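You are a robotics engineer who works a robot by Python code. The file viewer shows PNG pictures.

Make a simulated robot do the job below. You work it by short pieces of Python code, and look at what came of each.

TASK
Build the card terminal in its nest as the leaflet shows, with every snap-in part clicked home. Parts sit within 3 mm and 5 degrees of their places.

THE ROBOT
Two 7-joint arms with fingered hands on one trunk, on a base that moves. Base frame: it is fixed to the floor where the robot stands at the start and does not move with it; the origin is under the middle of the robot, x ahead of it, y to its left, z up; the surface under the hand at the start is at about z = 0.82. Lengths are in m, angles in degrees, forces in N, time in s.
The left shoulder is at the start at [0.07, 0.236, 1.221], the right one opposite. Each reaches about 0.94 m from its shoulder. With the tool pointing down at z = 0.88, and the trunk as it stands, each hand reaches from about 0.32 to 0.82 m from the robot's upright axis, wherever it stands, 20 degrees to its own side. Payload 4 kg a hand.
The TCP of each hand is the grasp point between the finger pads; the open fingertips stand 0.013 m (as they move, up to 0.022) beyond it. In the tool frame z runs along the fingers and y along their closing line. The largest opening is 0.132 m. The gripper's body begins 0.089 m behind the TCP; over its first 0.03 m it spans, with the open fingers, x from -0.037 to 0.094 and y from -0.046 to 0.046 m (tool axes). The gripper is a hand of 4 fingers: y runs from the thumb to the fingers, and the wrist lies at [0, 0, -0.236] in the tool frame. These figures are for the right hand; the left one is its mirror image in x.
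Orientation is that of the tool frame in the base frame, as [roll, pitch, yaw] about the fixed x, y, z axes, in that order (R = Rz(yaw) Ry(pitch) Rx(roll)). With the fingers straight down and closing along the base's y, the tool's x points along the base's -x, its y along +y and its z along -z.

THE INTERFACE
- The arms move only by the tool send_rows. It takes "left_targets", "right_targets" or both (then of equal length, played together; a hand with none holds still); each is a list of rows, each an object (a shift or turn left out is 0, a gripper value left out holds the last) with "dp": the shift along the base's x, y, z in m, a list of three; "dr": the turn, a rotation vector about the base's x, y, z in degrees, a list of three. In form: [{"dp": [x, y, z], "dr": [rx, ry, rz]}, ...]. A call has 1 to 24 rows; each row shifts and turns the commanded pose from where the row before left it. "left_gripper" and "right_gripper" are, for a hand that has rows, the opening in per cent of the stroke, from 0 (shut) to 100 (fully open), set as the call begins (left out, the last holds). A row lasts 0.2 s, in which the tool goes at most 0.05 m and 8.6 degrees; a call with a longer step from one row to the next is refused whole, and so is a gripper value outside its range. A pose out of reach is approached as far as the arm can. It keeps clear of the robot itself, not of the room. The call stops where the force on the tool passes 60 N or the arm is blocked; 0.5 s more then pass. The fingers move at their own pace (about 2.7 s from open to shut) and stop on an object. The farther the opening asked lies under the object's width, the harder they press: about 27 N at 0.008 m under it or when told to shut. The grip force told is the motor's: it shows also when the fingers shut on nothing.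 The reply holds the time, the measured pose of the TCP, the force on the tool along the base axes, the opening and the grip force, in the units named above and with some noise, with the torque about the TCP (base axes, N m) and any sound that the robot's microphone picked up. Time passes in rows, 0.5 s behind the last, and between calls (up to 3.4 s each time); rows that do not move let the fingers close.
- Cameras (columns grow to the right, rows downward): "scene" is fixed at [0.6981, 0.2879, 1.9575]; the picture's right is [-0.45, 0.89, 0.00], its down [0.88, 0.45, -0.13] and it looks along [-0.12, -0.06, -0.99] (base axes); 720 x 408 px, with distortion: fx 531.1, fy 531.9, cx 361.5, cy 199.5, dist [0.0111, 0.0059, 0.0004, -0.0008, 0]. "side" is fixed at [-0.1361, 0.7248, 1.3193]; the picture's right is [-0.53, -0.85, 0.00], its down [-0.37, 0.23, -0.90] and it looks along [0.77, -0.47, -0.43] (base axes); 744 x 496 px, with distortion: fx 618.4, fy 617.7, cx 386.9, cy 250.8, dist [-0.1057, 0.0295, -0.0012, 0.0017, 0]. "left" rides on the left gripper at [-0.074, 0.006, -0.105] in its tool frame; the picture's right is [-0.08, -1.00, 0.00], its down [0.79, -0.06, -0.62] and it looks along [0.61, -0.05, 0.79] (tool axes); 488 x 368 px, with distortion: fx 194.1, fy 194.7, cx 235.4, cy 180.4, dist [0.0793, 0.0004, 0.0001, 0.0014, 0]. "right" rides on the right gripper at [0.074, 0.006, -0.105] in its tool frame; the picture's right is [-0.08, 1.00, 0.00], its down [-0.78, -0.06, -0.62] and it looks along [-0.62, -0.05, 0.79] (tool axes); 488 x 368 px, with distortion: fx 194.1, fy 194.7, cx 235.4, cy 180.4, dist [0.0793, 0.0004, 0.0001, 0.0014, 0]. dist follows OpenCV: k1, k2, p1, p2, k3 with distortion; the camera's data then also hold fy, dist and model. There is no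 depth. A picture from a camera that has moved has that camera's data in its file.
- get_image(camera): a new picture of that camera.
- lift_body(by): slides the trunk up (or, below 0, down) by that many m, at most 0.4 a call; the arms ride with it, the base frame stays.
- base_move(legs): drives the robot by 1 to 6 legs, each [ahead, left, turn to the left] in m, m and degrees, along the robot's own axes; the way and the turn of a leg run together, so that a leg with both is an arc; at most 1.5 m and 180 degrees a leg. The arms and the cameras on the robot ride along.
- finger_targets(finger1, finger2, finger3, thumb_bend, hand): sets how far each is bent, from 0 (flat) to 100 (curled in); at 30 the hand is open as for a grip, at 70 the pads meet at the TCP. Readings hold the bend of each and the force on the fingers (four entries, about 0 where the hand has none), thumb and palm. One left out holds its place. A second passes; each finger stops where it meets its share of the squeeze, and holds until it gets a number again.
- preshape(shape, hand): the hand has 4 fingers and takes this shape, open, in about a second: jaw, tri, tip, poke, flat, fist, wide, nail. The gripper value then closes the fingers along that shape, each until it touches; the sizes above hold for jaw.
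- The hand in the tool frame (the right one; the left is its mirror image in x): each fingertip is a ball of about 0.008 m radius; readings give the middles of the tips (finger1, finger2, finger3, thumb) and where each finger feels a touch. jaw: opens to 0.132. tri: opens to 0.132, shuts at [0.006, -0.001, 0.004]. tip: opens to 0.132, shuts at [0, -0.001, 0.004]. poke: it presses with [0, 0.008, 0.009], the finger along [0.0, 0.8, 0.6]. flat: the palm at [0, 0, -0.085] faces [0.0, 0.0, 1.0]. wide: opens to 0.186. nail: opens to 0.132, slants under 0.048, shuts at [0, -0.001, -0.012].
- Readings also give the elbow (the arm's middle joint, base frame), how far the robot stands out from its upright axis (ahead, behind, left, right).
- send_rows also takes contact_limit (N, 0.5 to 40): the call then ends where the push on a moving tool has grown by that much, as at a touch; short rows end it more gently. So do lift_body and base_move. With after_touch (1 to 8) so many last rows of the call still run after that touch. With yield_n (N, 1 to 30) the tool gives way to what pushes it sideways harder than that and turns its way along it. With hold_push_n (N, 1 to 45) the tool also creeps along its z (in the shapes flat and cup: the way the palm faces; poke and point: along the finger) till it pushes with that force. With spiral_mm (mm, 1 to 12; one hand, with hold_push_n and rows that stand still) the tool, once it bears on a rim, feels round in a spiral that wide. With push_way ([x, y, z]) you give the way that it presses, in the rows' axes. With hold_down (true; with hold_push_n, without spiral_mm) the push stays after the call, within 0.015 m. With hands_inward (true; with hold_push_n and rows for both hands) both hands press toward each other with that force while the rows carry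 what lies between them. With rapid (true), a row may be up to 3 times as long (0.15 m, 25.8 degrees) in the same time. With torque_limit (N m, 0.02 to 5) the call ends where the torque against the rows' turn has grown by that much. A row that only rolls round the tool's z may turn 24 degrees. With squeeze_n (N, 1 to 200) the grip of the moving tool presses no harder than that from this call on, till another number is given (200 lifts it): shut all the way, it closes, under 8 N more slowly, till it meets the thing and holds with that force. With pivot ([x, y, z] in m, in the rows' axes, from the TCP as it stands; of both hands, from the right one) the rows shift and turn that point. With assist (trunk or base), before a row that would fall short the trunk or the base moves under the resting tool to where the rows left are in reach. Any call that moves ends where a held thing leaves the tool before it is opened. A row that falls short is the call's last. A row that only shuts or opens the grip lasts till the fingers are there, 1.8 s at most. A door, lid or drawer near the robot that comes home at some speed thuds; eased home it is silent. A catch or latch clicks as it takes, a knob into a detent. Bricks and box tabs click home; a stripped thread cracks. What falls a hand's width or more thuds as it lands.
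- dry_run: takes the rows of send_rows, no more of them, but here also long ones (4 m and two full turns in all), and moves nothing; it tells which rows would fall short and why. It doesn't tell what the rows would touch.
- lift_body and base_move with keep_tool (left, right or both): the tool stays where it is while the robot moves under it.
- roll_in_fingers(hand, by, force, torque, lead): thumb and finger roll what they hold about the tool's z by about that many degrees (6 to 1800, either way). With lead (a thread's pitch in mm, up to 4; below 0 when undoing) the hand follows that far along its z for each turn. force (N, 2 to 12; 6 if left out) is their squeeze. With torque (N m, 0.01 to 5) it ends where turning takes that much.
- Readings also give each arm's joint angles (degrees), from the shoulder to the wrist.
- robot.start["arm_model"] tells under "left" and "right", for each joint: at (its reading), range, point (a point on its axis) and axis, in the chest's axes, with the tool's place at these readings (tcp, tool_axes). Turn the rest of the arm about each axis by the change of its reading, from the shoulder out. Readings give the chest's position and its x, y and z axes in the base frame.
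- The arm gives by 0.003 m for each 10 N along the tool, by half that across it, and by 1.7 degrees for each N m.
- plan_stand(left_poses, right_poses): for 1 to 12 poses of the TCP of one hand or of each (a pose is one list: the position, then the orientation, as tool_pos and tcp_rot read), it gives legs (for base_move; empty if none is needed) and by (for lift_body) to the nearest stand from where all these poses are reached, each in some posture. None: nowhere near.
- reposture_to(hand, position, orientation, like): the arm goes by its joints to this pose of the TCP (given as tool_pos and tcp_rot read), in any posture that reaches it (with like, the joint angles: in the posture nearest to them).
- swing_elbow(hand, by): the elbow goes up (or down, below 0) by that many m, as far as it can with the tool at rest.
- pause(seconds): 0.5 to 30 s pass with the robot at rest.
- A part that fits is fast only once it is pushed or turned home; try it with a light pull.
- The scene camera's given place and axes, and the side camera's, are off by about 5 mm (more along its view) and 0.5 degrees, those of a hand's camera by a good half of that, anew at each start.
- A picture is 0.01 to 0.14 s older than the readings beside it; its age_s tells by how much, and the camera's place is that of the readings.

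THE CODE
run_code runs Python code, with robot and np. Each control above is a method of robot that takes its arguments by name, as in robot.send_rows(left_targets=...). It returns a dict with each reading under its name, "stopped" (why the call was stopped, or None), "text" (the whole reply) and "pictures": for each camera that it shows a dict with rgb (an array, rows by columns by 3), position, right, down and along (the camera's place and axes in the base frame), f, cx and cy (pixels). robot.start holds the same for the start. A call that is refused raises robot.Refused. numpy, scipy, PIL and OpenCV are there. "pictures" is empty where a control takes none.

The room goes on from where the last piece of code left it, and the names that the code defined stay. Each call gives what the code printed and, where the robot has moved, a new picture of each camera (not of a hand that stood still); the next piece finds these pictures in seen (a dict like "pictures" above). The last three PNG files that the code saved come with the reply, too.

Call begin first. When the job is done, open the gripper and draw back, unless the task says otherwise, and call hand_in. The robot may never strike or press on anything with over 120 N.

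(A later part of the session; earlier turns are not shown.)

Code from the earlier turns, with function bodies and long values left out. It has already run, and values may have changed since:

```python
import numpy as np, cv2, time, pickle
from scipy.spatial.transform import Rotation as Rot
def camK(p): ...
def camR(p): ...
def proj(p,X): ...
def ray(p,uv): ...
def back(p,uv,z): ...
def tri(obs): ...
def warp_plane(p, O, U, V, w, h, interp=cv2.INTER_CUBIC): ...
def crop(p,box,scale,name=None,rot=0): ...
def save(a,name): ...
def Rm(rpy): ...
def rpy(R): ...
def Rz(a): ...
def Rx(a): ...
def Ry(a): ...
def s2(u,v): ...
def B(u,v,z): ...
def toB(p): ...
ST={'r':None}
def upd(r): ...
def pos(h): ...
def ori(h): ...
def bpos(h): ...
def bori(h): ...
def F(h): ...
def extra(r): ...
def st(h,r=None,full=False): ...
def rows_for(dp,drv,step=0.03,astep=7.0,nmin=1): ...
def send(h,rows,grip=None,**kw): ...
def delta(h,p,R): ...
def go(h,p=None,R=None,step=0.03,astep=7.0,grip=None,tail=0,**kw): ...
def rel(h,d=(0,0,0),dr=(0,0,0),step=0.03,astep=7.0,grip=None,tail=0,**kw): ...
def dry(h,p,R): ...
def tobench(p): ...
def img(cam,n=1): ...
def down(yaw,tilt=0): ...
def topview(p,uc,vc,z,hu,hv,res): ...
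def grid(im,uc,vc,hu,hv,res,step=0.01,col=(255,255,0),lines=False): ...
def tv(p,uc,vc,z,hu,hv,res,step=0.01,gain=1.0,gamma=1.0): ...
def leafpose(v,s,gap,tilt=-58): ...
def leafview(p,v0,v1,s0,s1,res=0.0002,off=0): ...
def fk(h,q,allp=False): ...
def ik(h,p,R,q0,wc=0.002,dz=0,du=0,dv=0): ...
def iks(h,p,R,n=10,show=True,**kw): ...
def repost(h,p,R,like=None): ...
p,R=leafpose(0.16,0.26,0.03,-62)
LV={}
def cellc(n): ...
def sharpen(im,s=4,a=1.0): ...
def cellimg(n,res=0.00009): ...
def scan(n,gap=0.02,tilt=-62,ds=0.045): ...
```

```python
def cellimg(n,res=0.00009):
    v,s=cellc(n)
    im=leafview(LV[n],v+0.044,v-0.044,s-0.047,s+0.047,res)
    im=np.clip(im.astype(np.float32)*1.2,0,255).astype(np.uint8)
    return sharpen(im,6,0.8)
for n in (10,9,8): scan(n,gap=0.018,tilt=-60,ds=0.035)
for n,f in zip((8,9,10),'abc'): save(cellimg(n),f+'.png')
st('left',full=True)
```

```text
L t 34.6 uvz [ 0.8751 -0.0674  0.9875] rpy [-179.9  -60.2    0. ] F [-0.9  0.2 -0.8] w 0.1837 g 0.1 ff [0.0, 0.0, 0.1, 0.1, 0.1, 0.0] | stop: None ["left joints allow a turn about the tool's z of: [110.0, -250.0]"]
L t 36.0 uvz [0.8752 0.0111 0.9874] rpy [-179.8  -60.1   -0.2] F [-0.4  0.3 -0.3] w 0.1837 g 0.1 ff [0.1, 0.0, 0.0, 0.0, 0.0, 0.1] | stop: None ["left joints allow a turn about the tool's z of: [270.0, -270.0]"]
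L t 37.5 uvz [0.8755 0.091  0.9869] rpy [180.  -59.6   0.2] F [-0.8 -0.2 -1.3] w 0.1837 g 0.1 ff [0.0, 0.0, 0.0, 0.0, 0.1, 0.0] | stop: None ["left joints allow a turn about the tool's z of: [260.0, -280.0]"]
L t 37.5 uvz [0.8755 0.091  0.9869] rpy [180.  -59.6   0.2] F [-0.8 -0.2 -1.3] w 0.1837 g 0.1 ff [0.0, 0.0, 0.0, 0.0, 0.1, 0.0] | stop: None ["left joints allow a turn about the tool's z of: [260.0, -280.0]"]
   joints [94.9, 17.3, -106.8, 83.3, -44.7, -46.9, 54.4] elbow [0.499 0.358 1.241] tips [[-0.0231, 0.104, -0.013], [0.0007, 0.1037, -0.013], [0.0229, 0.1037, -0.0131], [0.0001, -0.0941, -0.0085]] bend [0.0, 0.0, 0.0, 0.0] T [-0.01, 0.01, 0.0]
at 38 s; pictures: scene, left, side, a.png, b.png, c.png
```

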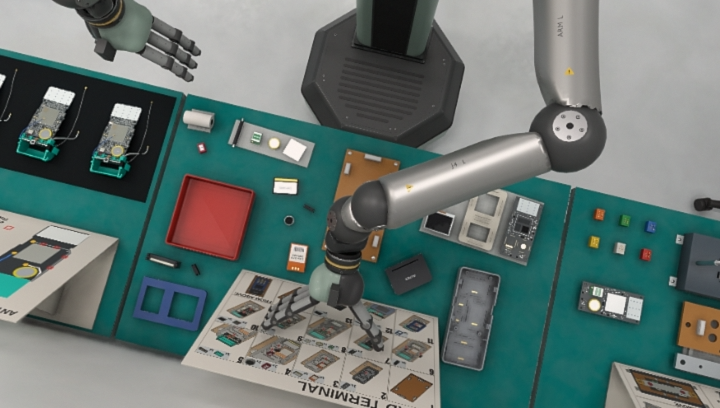

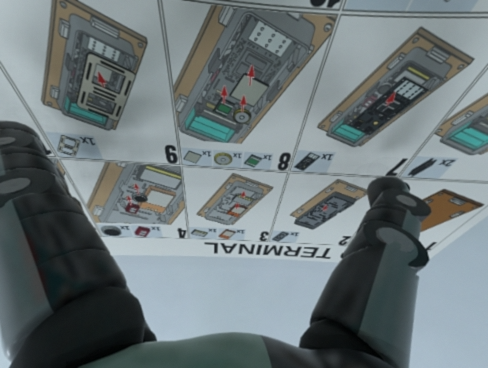

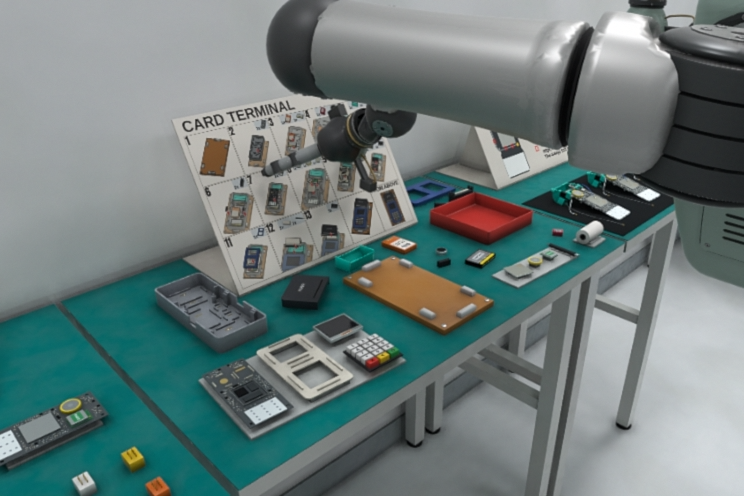

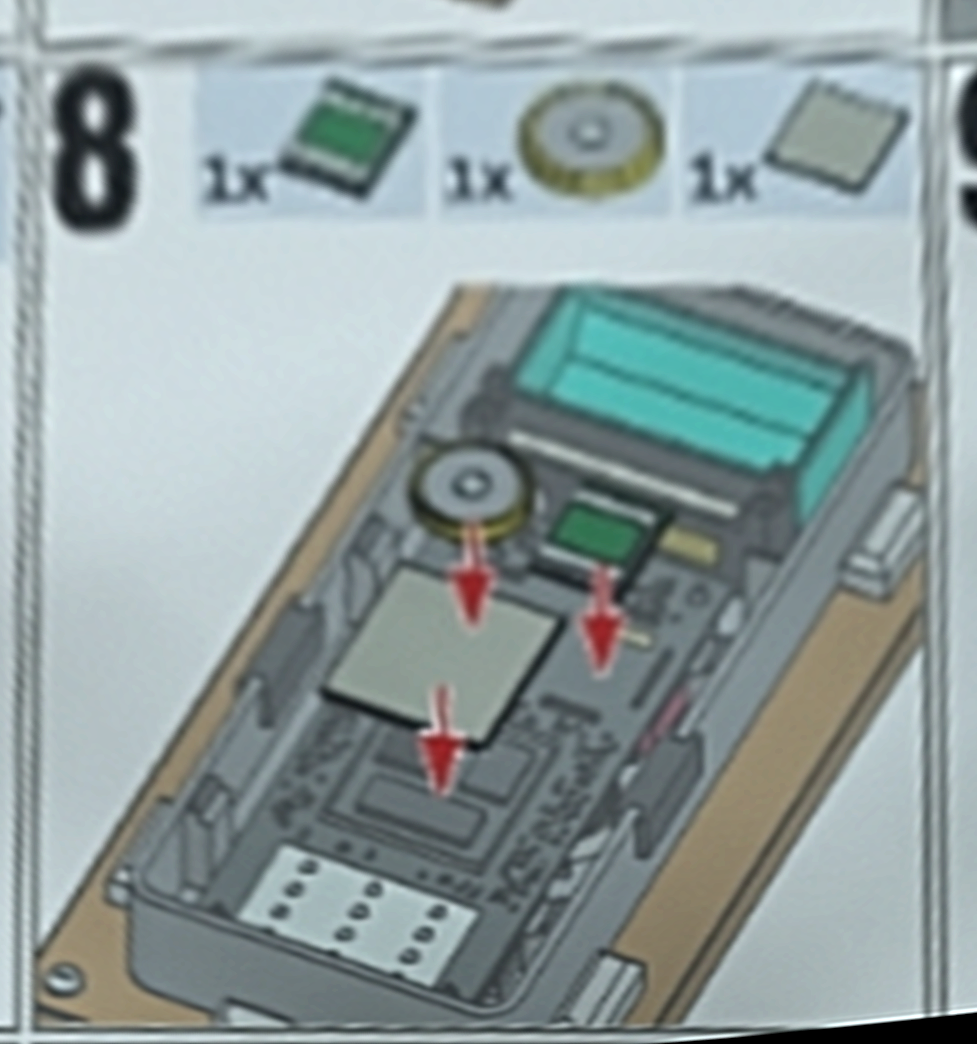

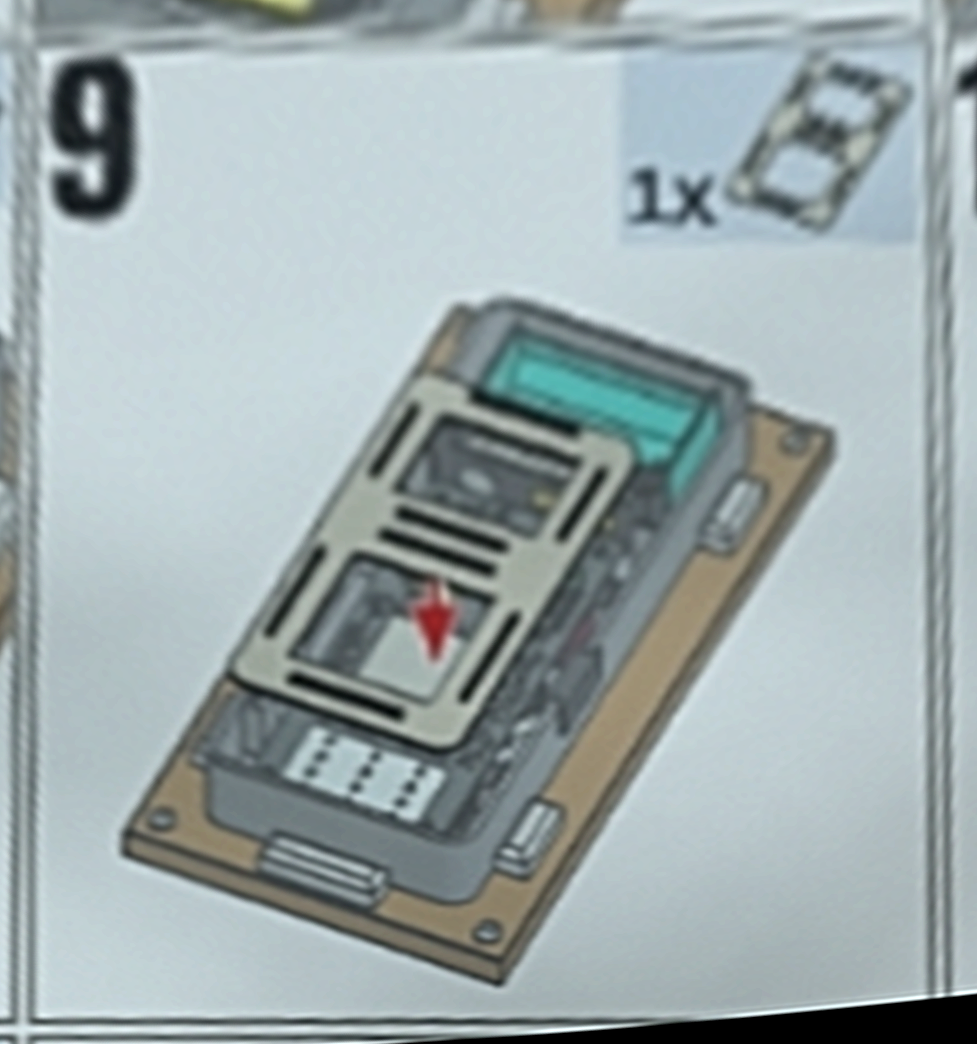

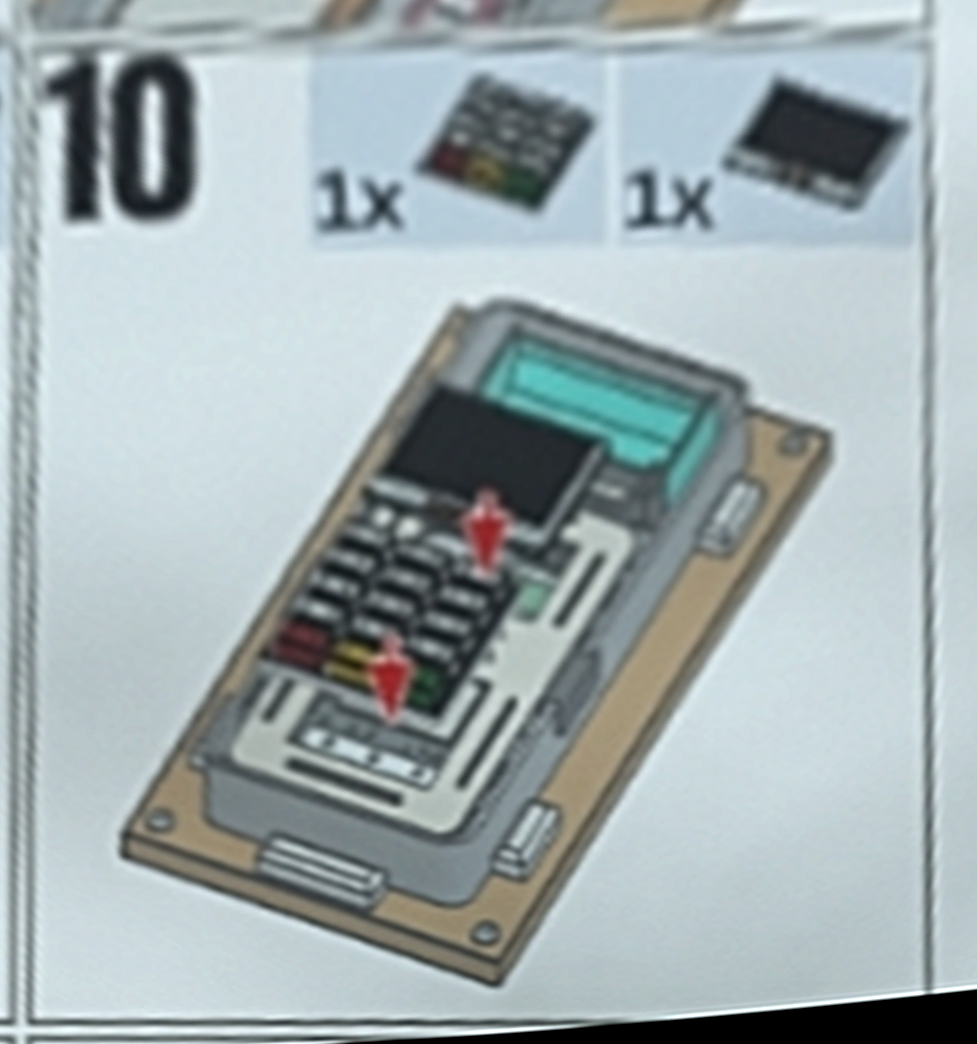

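```python
for n in (7,6): scan(n,gap=0.018,tilt=-60,ds=0.035)
scan(11,gap=0.02,tilt=-55,ds=0.043)
for n,f in zip((6,7,11),'abc'): save(cellimg(n),f+'.png')
st('left',full=True)
```

```text
L t 39.1 uvz [0.8771 0.1734 0.9846] rpy [-179.9  -60.     0. ] F [-0.7  0.3 -0.3] w 0.1837 g 0.1 ff [0.1, 0.0, 0.0, 0.0, 0.0, 0.1] | stop: None ["left joints allow a turn about the tool's z of: [250.0, -280.0]"]
L t 40.5 uvz [0.8753 0.253  0.989 ] rpy [180.  -60.   -0.5] F [-0.6 -0.2 -0.1] w 0.1837 g 0.1 ff [0.1, 0.1, 0.0, 0.1, 0.0, 0.0] | stop: None ["left joints allow a turn about the tool's z of: [230.0, -290.0]"]
L t 42.2 uvz [0.835  0.2508 0.9176] rpy [179.9 -55.    0.2] F [-0.1  0.  -0.8] w 0.1837 g 0.0 ff [0.0, 0.0, 0.1, 0.0, 0.0, 0.0] | stop: None ["left joints allow a turn about the tool's z of: [230.0, -280.0]"]
L t 42.2 uvz [0.835  0.2508 0.9176] rpy [179.9 -55.    0.2] F [-0.1  0.  -0.8] w 0.1837 g 0.0 ff [0.0, 0.0, 0.1, 0.0, 0.0, 0.0] | stop: None ["left joints allow a turn about the tool's z of: [230.0, -280.0]"]
   joints [94.2, 40.6, -116.1, 97.7, -28.0, -43.1, 41.0] elbow [0.443 0.488 1.228] tips [[-0.0231, 0.104, -0.013], [0.0007, 0.1037, -0.013], [0.0229, 0.1037, -0.0131], [0.0001, -0.0941, -0.0085]] bend [0.0, 0.0, 0.0, 0.0] T [0.0, 0.0, 0.01]
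at 42 s; pictures: scene, left, side, a.png, b.png, c.png
```

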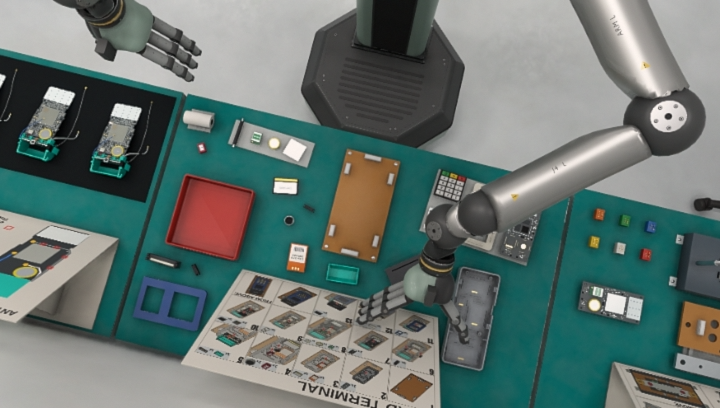

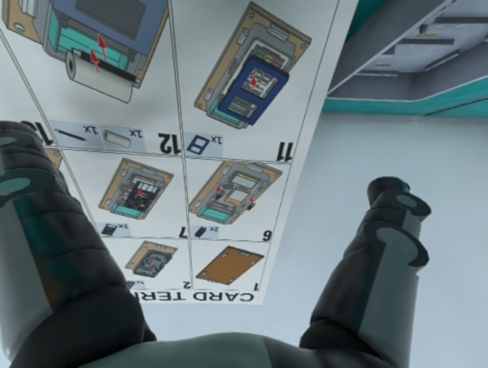

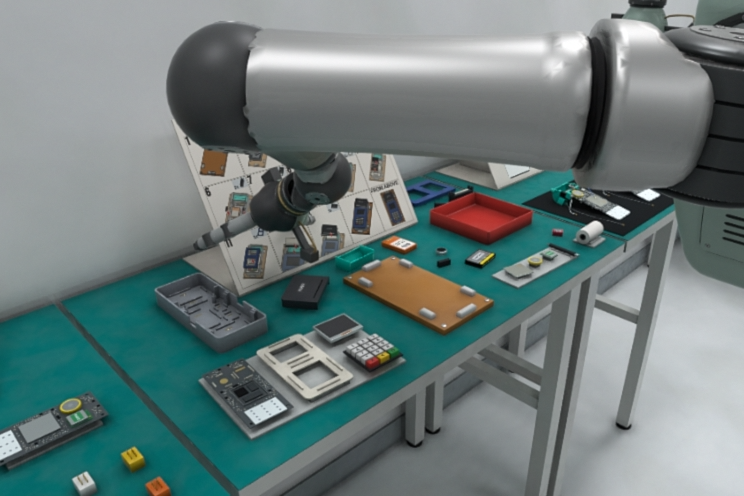

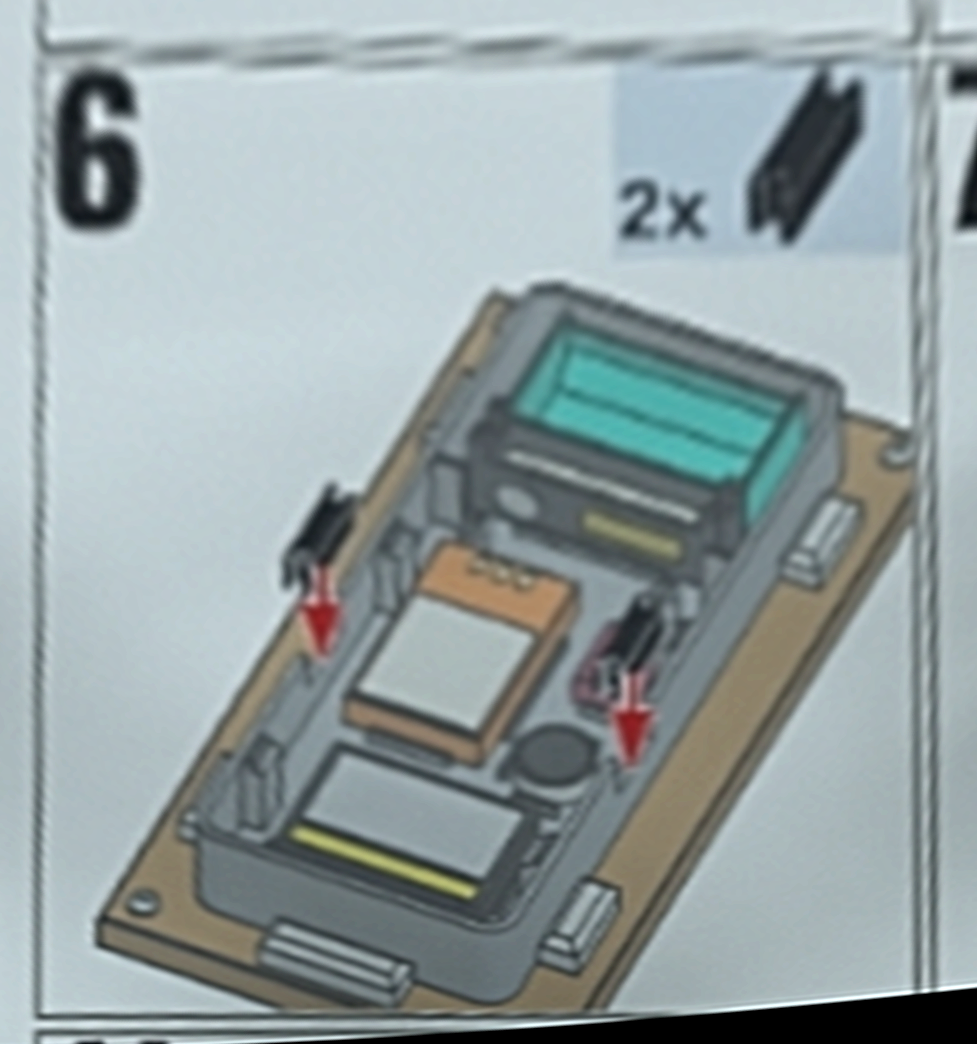

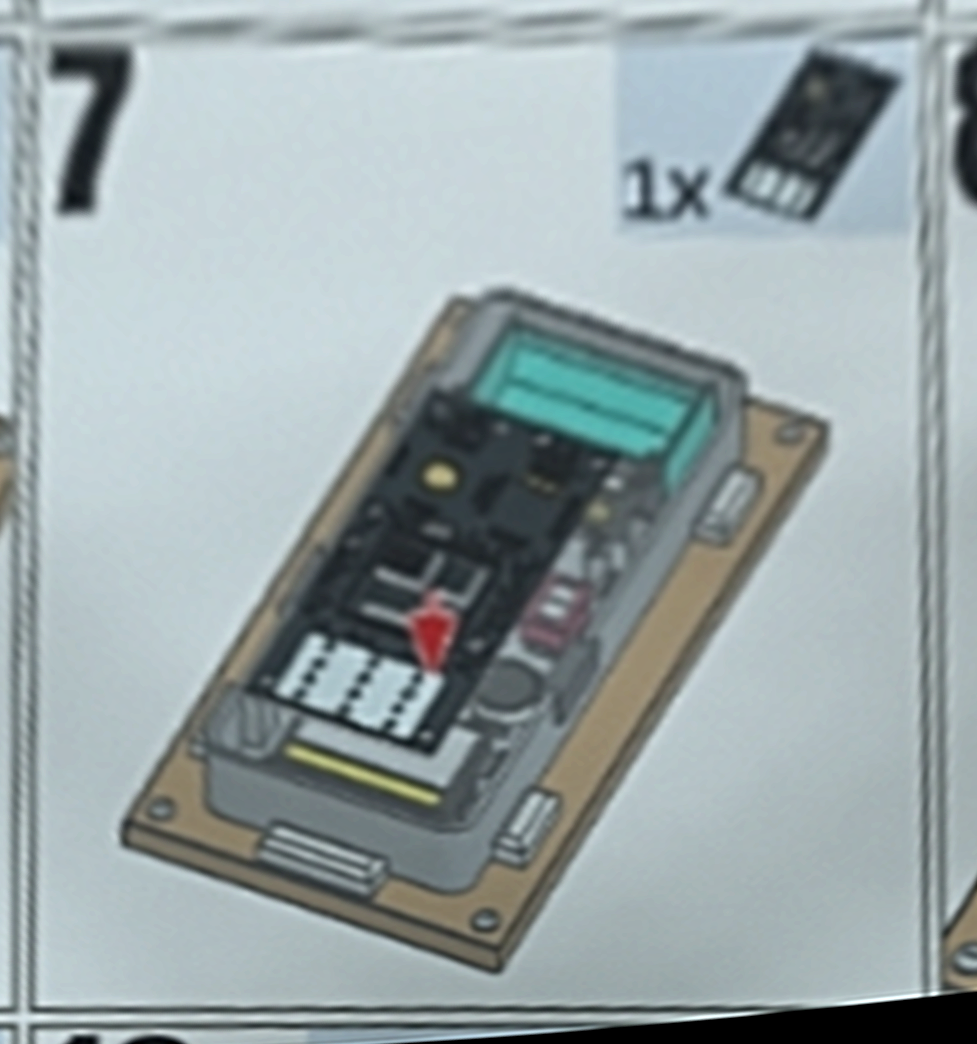

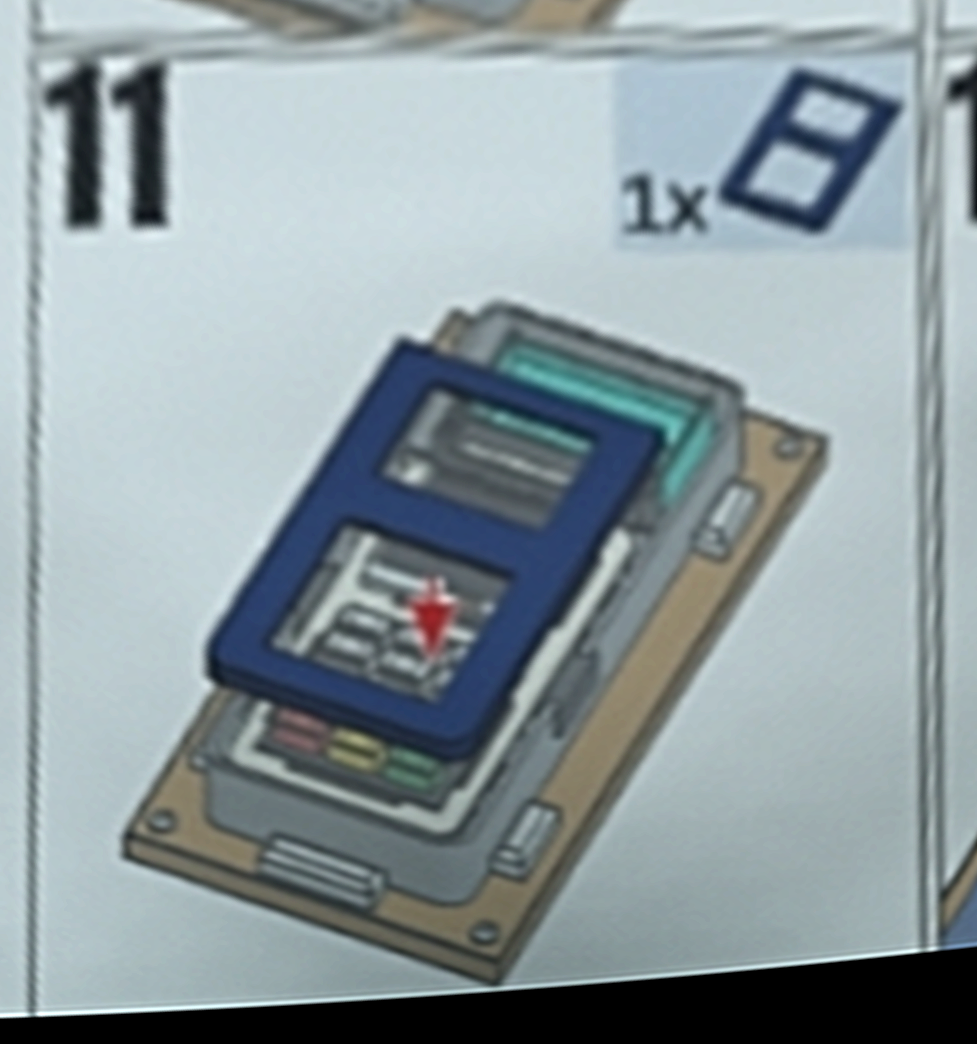

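```python
for n in (12,13,14,15): scan(n,gap=0.02,tilt=-55,ds=0.043)
for n,f in zip((12,13),'ab'): save(cellimg(n),f+'.png')
save(np.hstack([cellimg(14),cellimg(15)]),'c.png')
st('left',full=True)
pickle.dump(LV,open('LV.pkl','wb'))
```

```text
L t 43.7 uvz [0.8352 0.1717 0.9195] rpy [179.9 -55.    0.2] F [ 0.1 -0.2 -0.5] w 0.1837 g 0.1 ff [0.1, 0.1, 0.0, 0.0, 0.1, 0.1] | stop: None ["left joints allow a turn about the tool's z of: [250.0, -280.0]"]
L t 45.3 uvz [0.8335 0.091  0.9177] rpy [179.9 -55.    0.3] F [0.5 0.1 0.5] w 0.1837 g 0.0 ff [0.1, 0.1, 0.1, 0.0, 0.1, 0.0] | stop: None ["left joints allow a turn about the tool's z of: [260.0, -280.0]"]
L t 46.8 uvz [0.8338 0.0122 0.9199] rpy [179.9 -55.    0.3] F [ 0.5 -0.2  0.1] w 0.1837 g 0.0 ff [0.1, 0.0, 0.0, 0.0, 0.0, 0.0] | stop: None ["left joints allow a turn about the tool's z of: [270.0, -270.0]"]
L t 48.3 uvz [ 0.8346 -0.0687  0.919 ] rpy [-179.8  -54.9   -0.4] F [-0.6  0.5 -0.7] w 0.1837 g 0.0 ff [0.0, 0.1, 0.0, 0.0, 0.0, 0.1] | stop: None ["left joints allow a turn about the tool's z of: [110.0, -250.0]"]
L t 48.3 uvz [ 0.8346 -0.0687  0.919 ] rpy [-179.8  -54.9   -0.4] F [-0.6  0.5 -0.7] w 0.1837 g 0.0 ff [0.0, 0.1, 0.0, 0.0, 0.0, 0.1] | stop: None ["left joints allow a turn about the tool's z of: [110.0, -250.0]"]
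   joints [85.0, -6.6, -101.4, 62.1, -51.4, -49.4, 56.8] elbow [0.499 0.212 1.18 ] tips [[-0.0231, 0.104, -0.013], [0.0007, 0.1037, -0.013], [0.0229, 0.1037, -0.0131], [0.0001, -0.0941, -0.0085]] bend [0.0, 0.0, 0.0, 0.0] T [0.03, 0.02, 0.0]
at 48 s; pictures: scene, left, side, a.png, b.png, c.png
```

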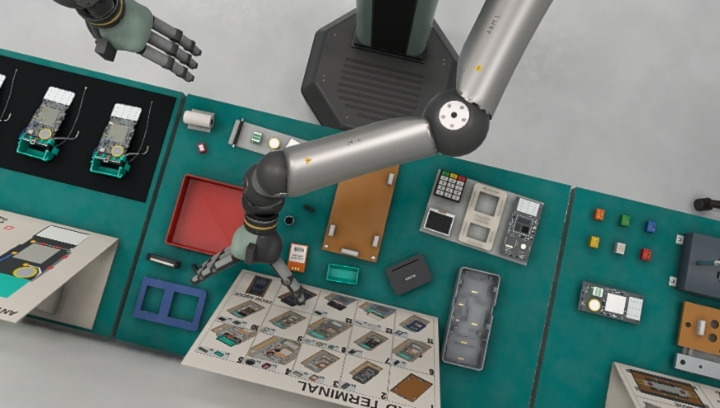

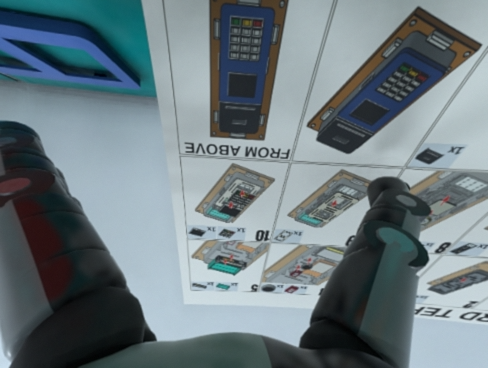

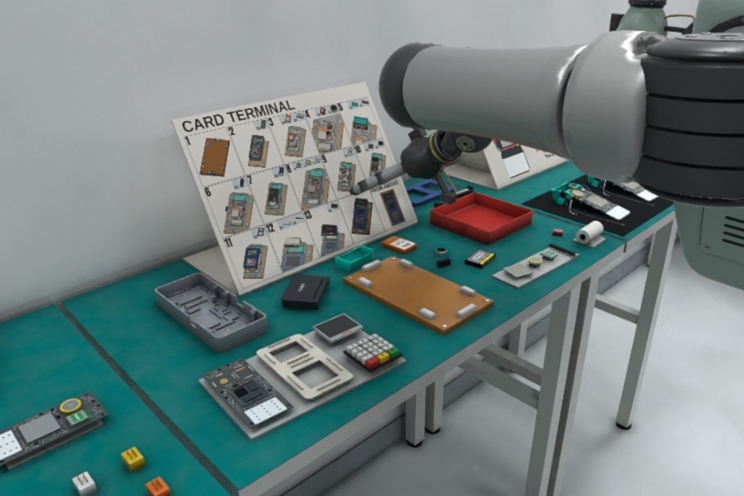

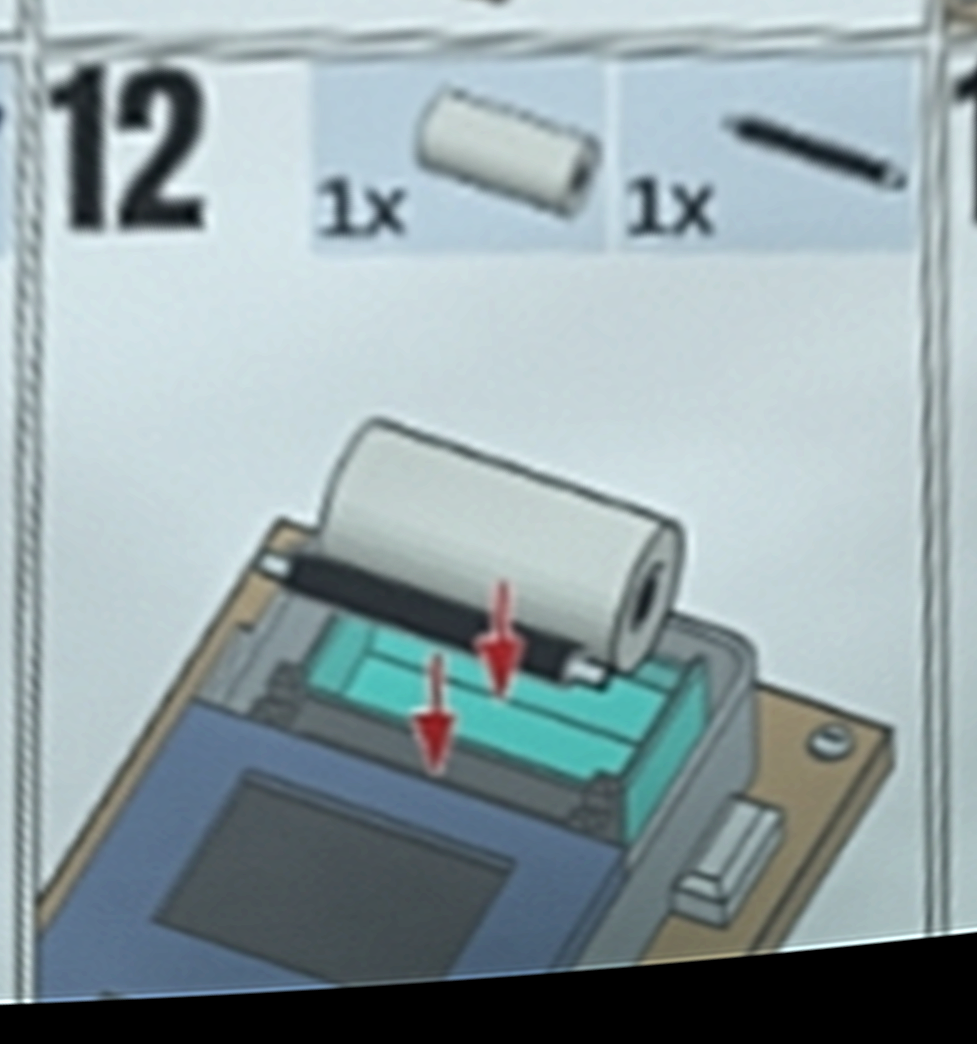

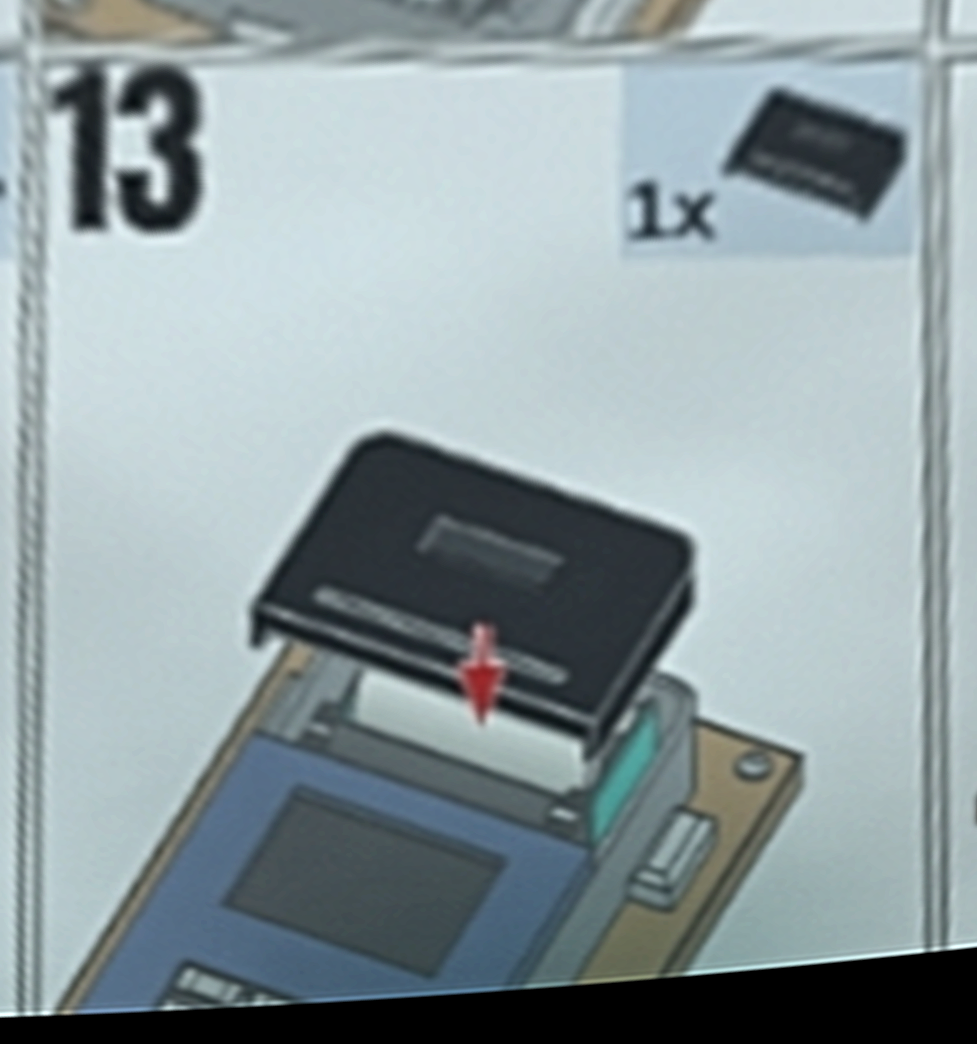

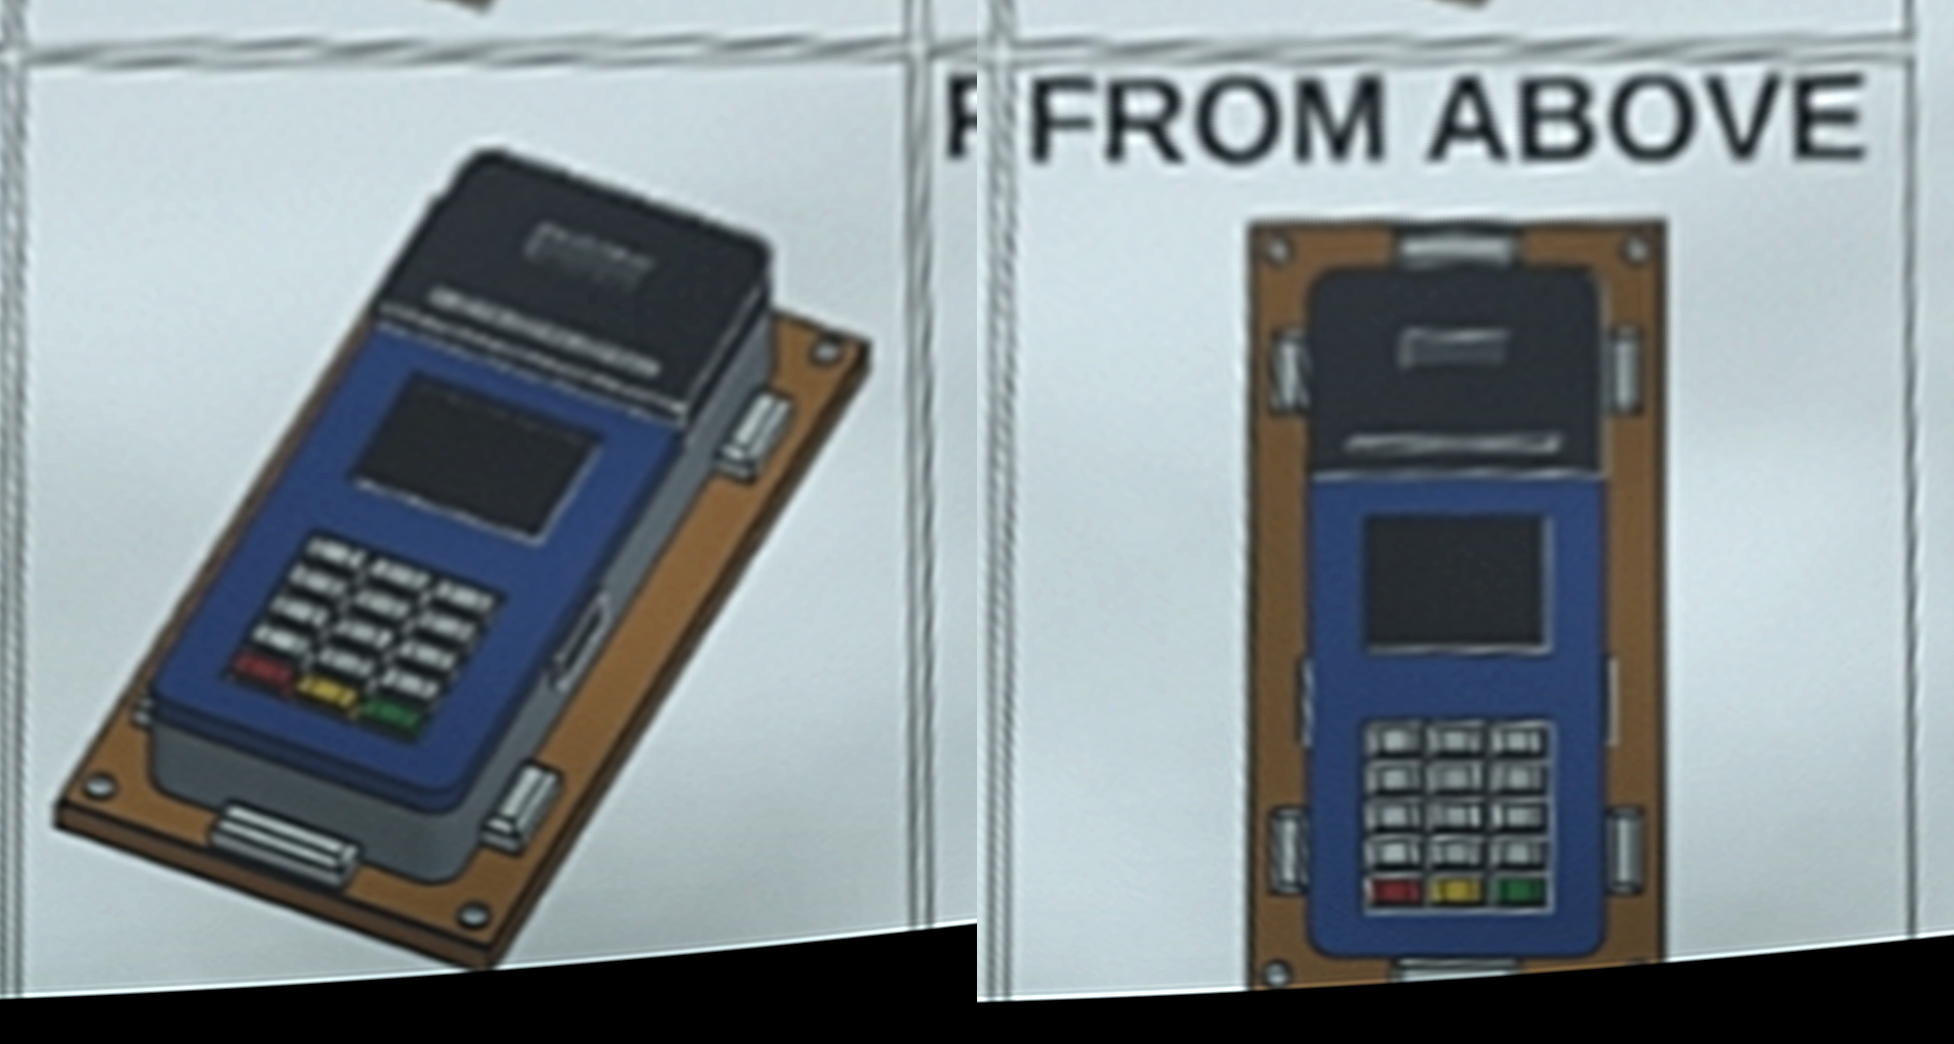

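```python
r=go('left',[0.76,0.05,0.99],Ry(-40)@down(0),step=0.03); st('left')
r=go('left',[0.66,0.15,0.95],down(0),step=0.03); st('left',full=True)
A=[]
for i in range(8):
    r=upd(robot.pause(seconds=0.5)); A.append(np.r_[bpos('left')*1000,Rot.from_matrix(bori('left')@down(0).T).as_rotvec(degrees=True),F('left')])
A=np.array(A); print(A); print(A.std(0))
for i in range(4):
    g=robot.get_image(camera='left'); p=g['pictures']['left']; print(p['position'],p['along'],p['right'],p['age_s'],g['taken'])
```

```text
L t 50.1 uvz [0.7615 0.0485 0.9897] rpy [179.9 -40.3   0.1] F [-0.6  1.  -0.7] w 0.1837 g 0.1 ff [0.0, 0.0, 0.1, 0.0, 0.0, 0.0] | stop: None ["left joints allow a turn about the tool's z of: [270.0, -100.0]"]
L t 52.4 uvz [0.66   0.1517 0.95  ] rpy [179.7  -0.   -0.2] F [-0.   0.3 -0.2] w 0.1837 g 0.1 ff [0.1, 0.1, 0.0, 0.1, 0.0, 0.1] | stop: None ["left joints allow a turn about the tool's z of: [250.0, -100.0]"]
   joints [111.0, 19.7, -114.1, 89.2, -73.2, 19.8, 68.4] elbow [0.482 0.372 1.325] tips [[-0.0231, 0.104, -0.013], [0.0007, 0.1037, -0.013], [0.0229, 0.1037, -0.0131], [0.0001, -0.0941, -0.0085]] bend [0.0, 0.0, 0.0, 0.0] T [0.01, -0.04, -0.01]
[[659.8884 151.6605 950.      -0.3      0.0005  -0.2      0.0053  -0.4123   0.7   ]
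 [659.8884 151.6605 950.      -0.3      0.0005  -0.2      0.2406   0.1486   0.2   ]
 [660.0087 151.7349 950.      -0.3      0.0005  -0.2      0.3309  -1.2085   0.5   ]
 [660.0087 151.7349 950.      -0.3      0.0005  -0.2     -0.5432   0.7449  -0.2   ]
 [660.0087 151.7349 950.      -0.3      0.0005  -0.2      0.7502   0.1309   0.    ]
 [659.9857 151.6375 950.      -0.3      0.0005  -0.2      0.3716  -0.6016   0.5   ]
 [659.9857 151.6375 950.      -0.3      0.0005  -0.2     -0.3893   0.092   -0.1   ]
 [660.0087 151.7349 950.      -0.3      0.0005  -0.2      0.1946  -0.046    0.    ]]
[0.0497 0.0437 0.     0.     0.     0.     0.3933 0.5513 0.3082]
[0.5361 0.2782 1.0543] [ 0.5903  0.1836 -0.786 ] [-0.3007  0.9537 -0.0031] 0.045 
[0.5361 0.2782 1.0543] [ 0.5903  0.1836 -0.786 ] [-0.3007  0.9537 -0.0031] 0.045 
[0.5361 0.2782 1.0543] [ 0.5903  0.1836 -0.786 ] [-0.3007  0.9537 -0.0031] 0.045 
[0.5361 0.2782 1.0543] [ 0.5903  0.1836 -0.786 ] [-0.3007  0.9537 -0.0031] 0.045
at 56 s; pictures: scene, left, side
```

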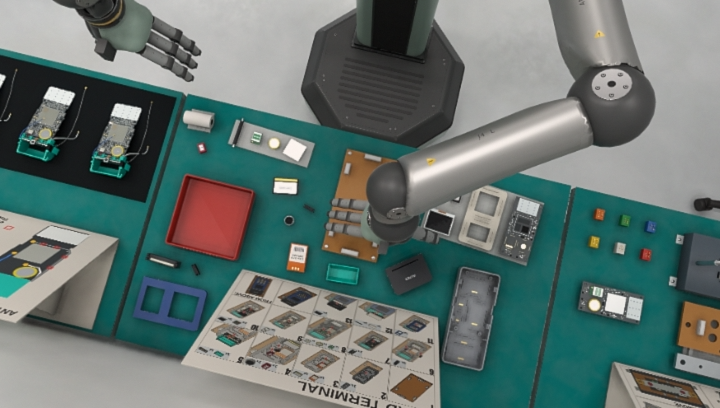

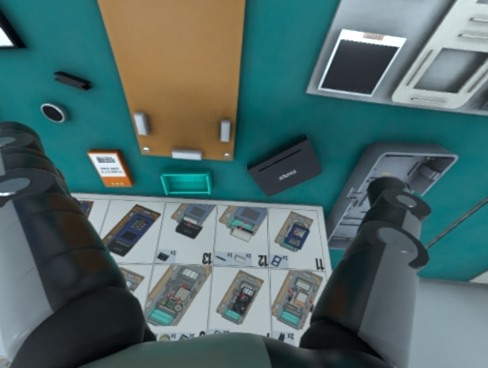

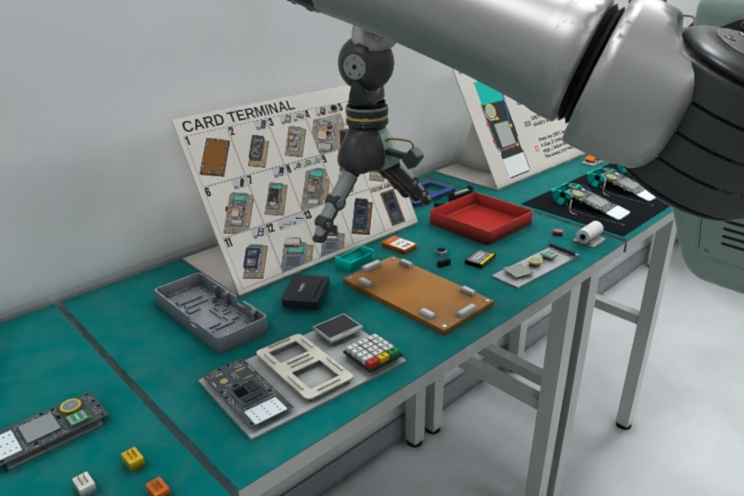

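```python
def shot(h,n=2):
    p=img(h,n); p['tcp']=bpos(h); p['R']=bori(h); p['hand']=h; p['q']=list(ST['r'][h+'_joint angles']); p['tips']=np.array(ST['r'][h+'_fingertips']); return p
def yawof(h):
    R=bori(h); return np.degrees(np.arctan2(R[1,0],R[0,0]))
def goy(h,p,R,**kw):
    # go by two halves if the turn is large
    return go(h,p,R,**kw)
def viewpose(h,T,yaw,tilt=0,d=0.08,xo=0.025,yo=0):
    s=-1 if h=='left' else 1
    R=Rz(yaw)@Ry(-s*tilt)@Rx(180)
    return np.array(T)-R@np.array([s*xo,yo,d]),R
CL=[]
T=[0.575,0.34,0.83]
for yaw,tilt,d,yo in [(0,0,0.09,0),(60,0,0.09,0),(0,15,0.08,0.03),(-60,0,0.09,0),(-90,20,0.08,0),(-120,0,0.14,0),(-180,0,0.09,0),(-220,0,0.09,0),(-150,-10,0.07,-0.03),(-90,0,0.07,0)]:
    p,R=viewpose('left',T,yaw,tilt,d,yo=yo)
    t=dry('left',p,R)
    if 'every row' not in t: print(yaw,t); continue
    go('left',p,R,step=0.03,astep=8,tail=2); st('left'); print(ST['r']['left_joint angles'])
    CL.append(shot('left',2))
save(np.vstack([np.hstack([c['rgb'] for c in CL[i:i+3]]) for i in (0,3) ]),'a.png')
```

```text
L t 58.5 uvz [0.6001 0.3396 0.9174] rpy [180.    0.   -0.3] F [-0.1 -0.2  0. ] w 0.1837 g 0.0 ff [0.0, 0.0, 0.1, 0.1, 0.1, 0.1] | stop: None ["left joints allow a turn about the tool's z of: [230.0, -110.0]"]
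[117.2, 47.5, -125.8, 107.6, -70.2, 12.6, 56.6]
L t 60.6 uvz [0.5884 0.3612 0.9217] rpy [-179.7   -0.1   60.4] F [ 0.6 -0.6  0.1] w 0.1837 g 0.0 ff [0.0, 0.1, 0.0, 0.0, 0.1, 0.0] | stop: None ["left joints allow a turn about the tool's z of: [290.0, -60.0]"]
[114.5, 53.0, -120.4, 108.9, -75.6, 10.2, 113.8]
L t 62.8 uvz [0.6195 0.3702 0.9004] rpy [179.9  15.2   0.1] F [-0.4 -0.1 -0.3] w 0.1837 g 0.0 ff [0.1, 0.1, 0.1, 0.0, 0.1, 0.1] | stop: None ["left joints allow a turn about the tool's z of: [220.0, -130.0]"]
[111.7, 36.1, -131.6, 83.2, -75.8, 30.9, 40.5]
L t 65.0 uvz [0.5881 0.3183 0.9209] rpy [180.   -0.2 -60.3] F [0.4 0.8 0.1] w 0.1837 g 0.0 ff [0.0, 0.0, 0.0, 0.1, 0.0, 0.0] | stop: None ["left joints allow a turn about the tool's z of: [170.0, -170.0]"]
[119.7, 45.5, -128.2, 111.5, -67.4, 13.0, 1.6]
L t 66.7 uvz [0.574  0.29   0.8949] rpy [-179.8   20.   -89.8] F [0.1 0.5 0.3] w 0.1837 g 0.0 ff [0.1, 0.0, 0.0, 0.0, 0.0, 0.0] | stop: None ["left joints allow a turn about the tool's z of: [160.0, -180.0]"]
[116.2, 23.0, -131.3, 111.0, -73.9, 9.0, -10.4]
L t 68.3 uvz [0.5632 0.3169 0.9703] rpy [ 179.9   -0.2 -119.8] F [ 0.1  0.1 -0.1] w 0.1837 g 0.0 ff [0.0, 0.0, 0.0, 0.0, 0.1, 0.0] | stop: None ["left joints allow a turn about the tool's z of: [120.0, -230.0]"]
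[131.0, 45.8, -132.4, 117.8, -67.8, 19.2, -54.5]
L t 70.4 uvz [0.5489 0.3418 0.9205] rpy [179.8   0.3 179.7] F [-1.1 -0.7 -0.1] w 0.1837 g 0.1 ff [0.0, 0.1, 0.0, 0.0, 0.0, 0.0] | stop: None ["left joints allow a turn about the tool's z of: [50.0, -290.0]"]
[122.4, 52.3, -129.5, 119.3, -69.5, 10.2, -118.0]
L t 71.9 uvz [0.5577 0.3552 0.9191] rpy [179.9   0.  140.1] F [0.1 0.1 0.2] w 0.1837 g 0.0 ff [0.0, 0.0, 0.0, 0.0, 0.1, 0.0] | stop: None ["left joints allow a turn about the tool's z of: [10.0, -330.0]"]
[123.5, 52.8, -131.6, 117.1, -68.9, 11.1, -160.6]
L t 74.4 uvz [0.5489 0.3595 0.9031] rpy [-179.8  -10.4 -149.9] F [-0.4  0.2  0.3] w 0.1837 g 0.0 ff [0.1, 0.1, 0.1, 0.0, 0.0, 0.1] | stop: None ["left joints allow a turn about the tool's z of: [70.0, -270.0]"]
[117.0, 53.8, -127.7, 108.6, -72.0, 20.0, -98.8]
L t 76.6 uvz [0.5743 0.3139 0.8999] rpy [179.7   0.5 -90.1] F [-0.3  0.3 -0.1] w 0.1837 g 0.0 ff [0.1, 0.0, 0.0, 0.1, 0.0, 0.0] | stop: None ["left joints allow a turn about the tool's z of: [150.0, -200.0]"]
[111.0, 48.2, -119.3, 112.8, -72.9, 7.6, -27.9]
at 77 s; pictures: scene, left, side, a.png
```

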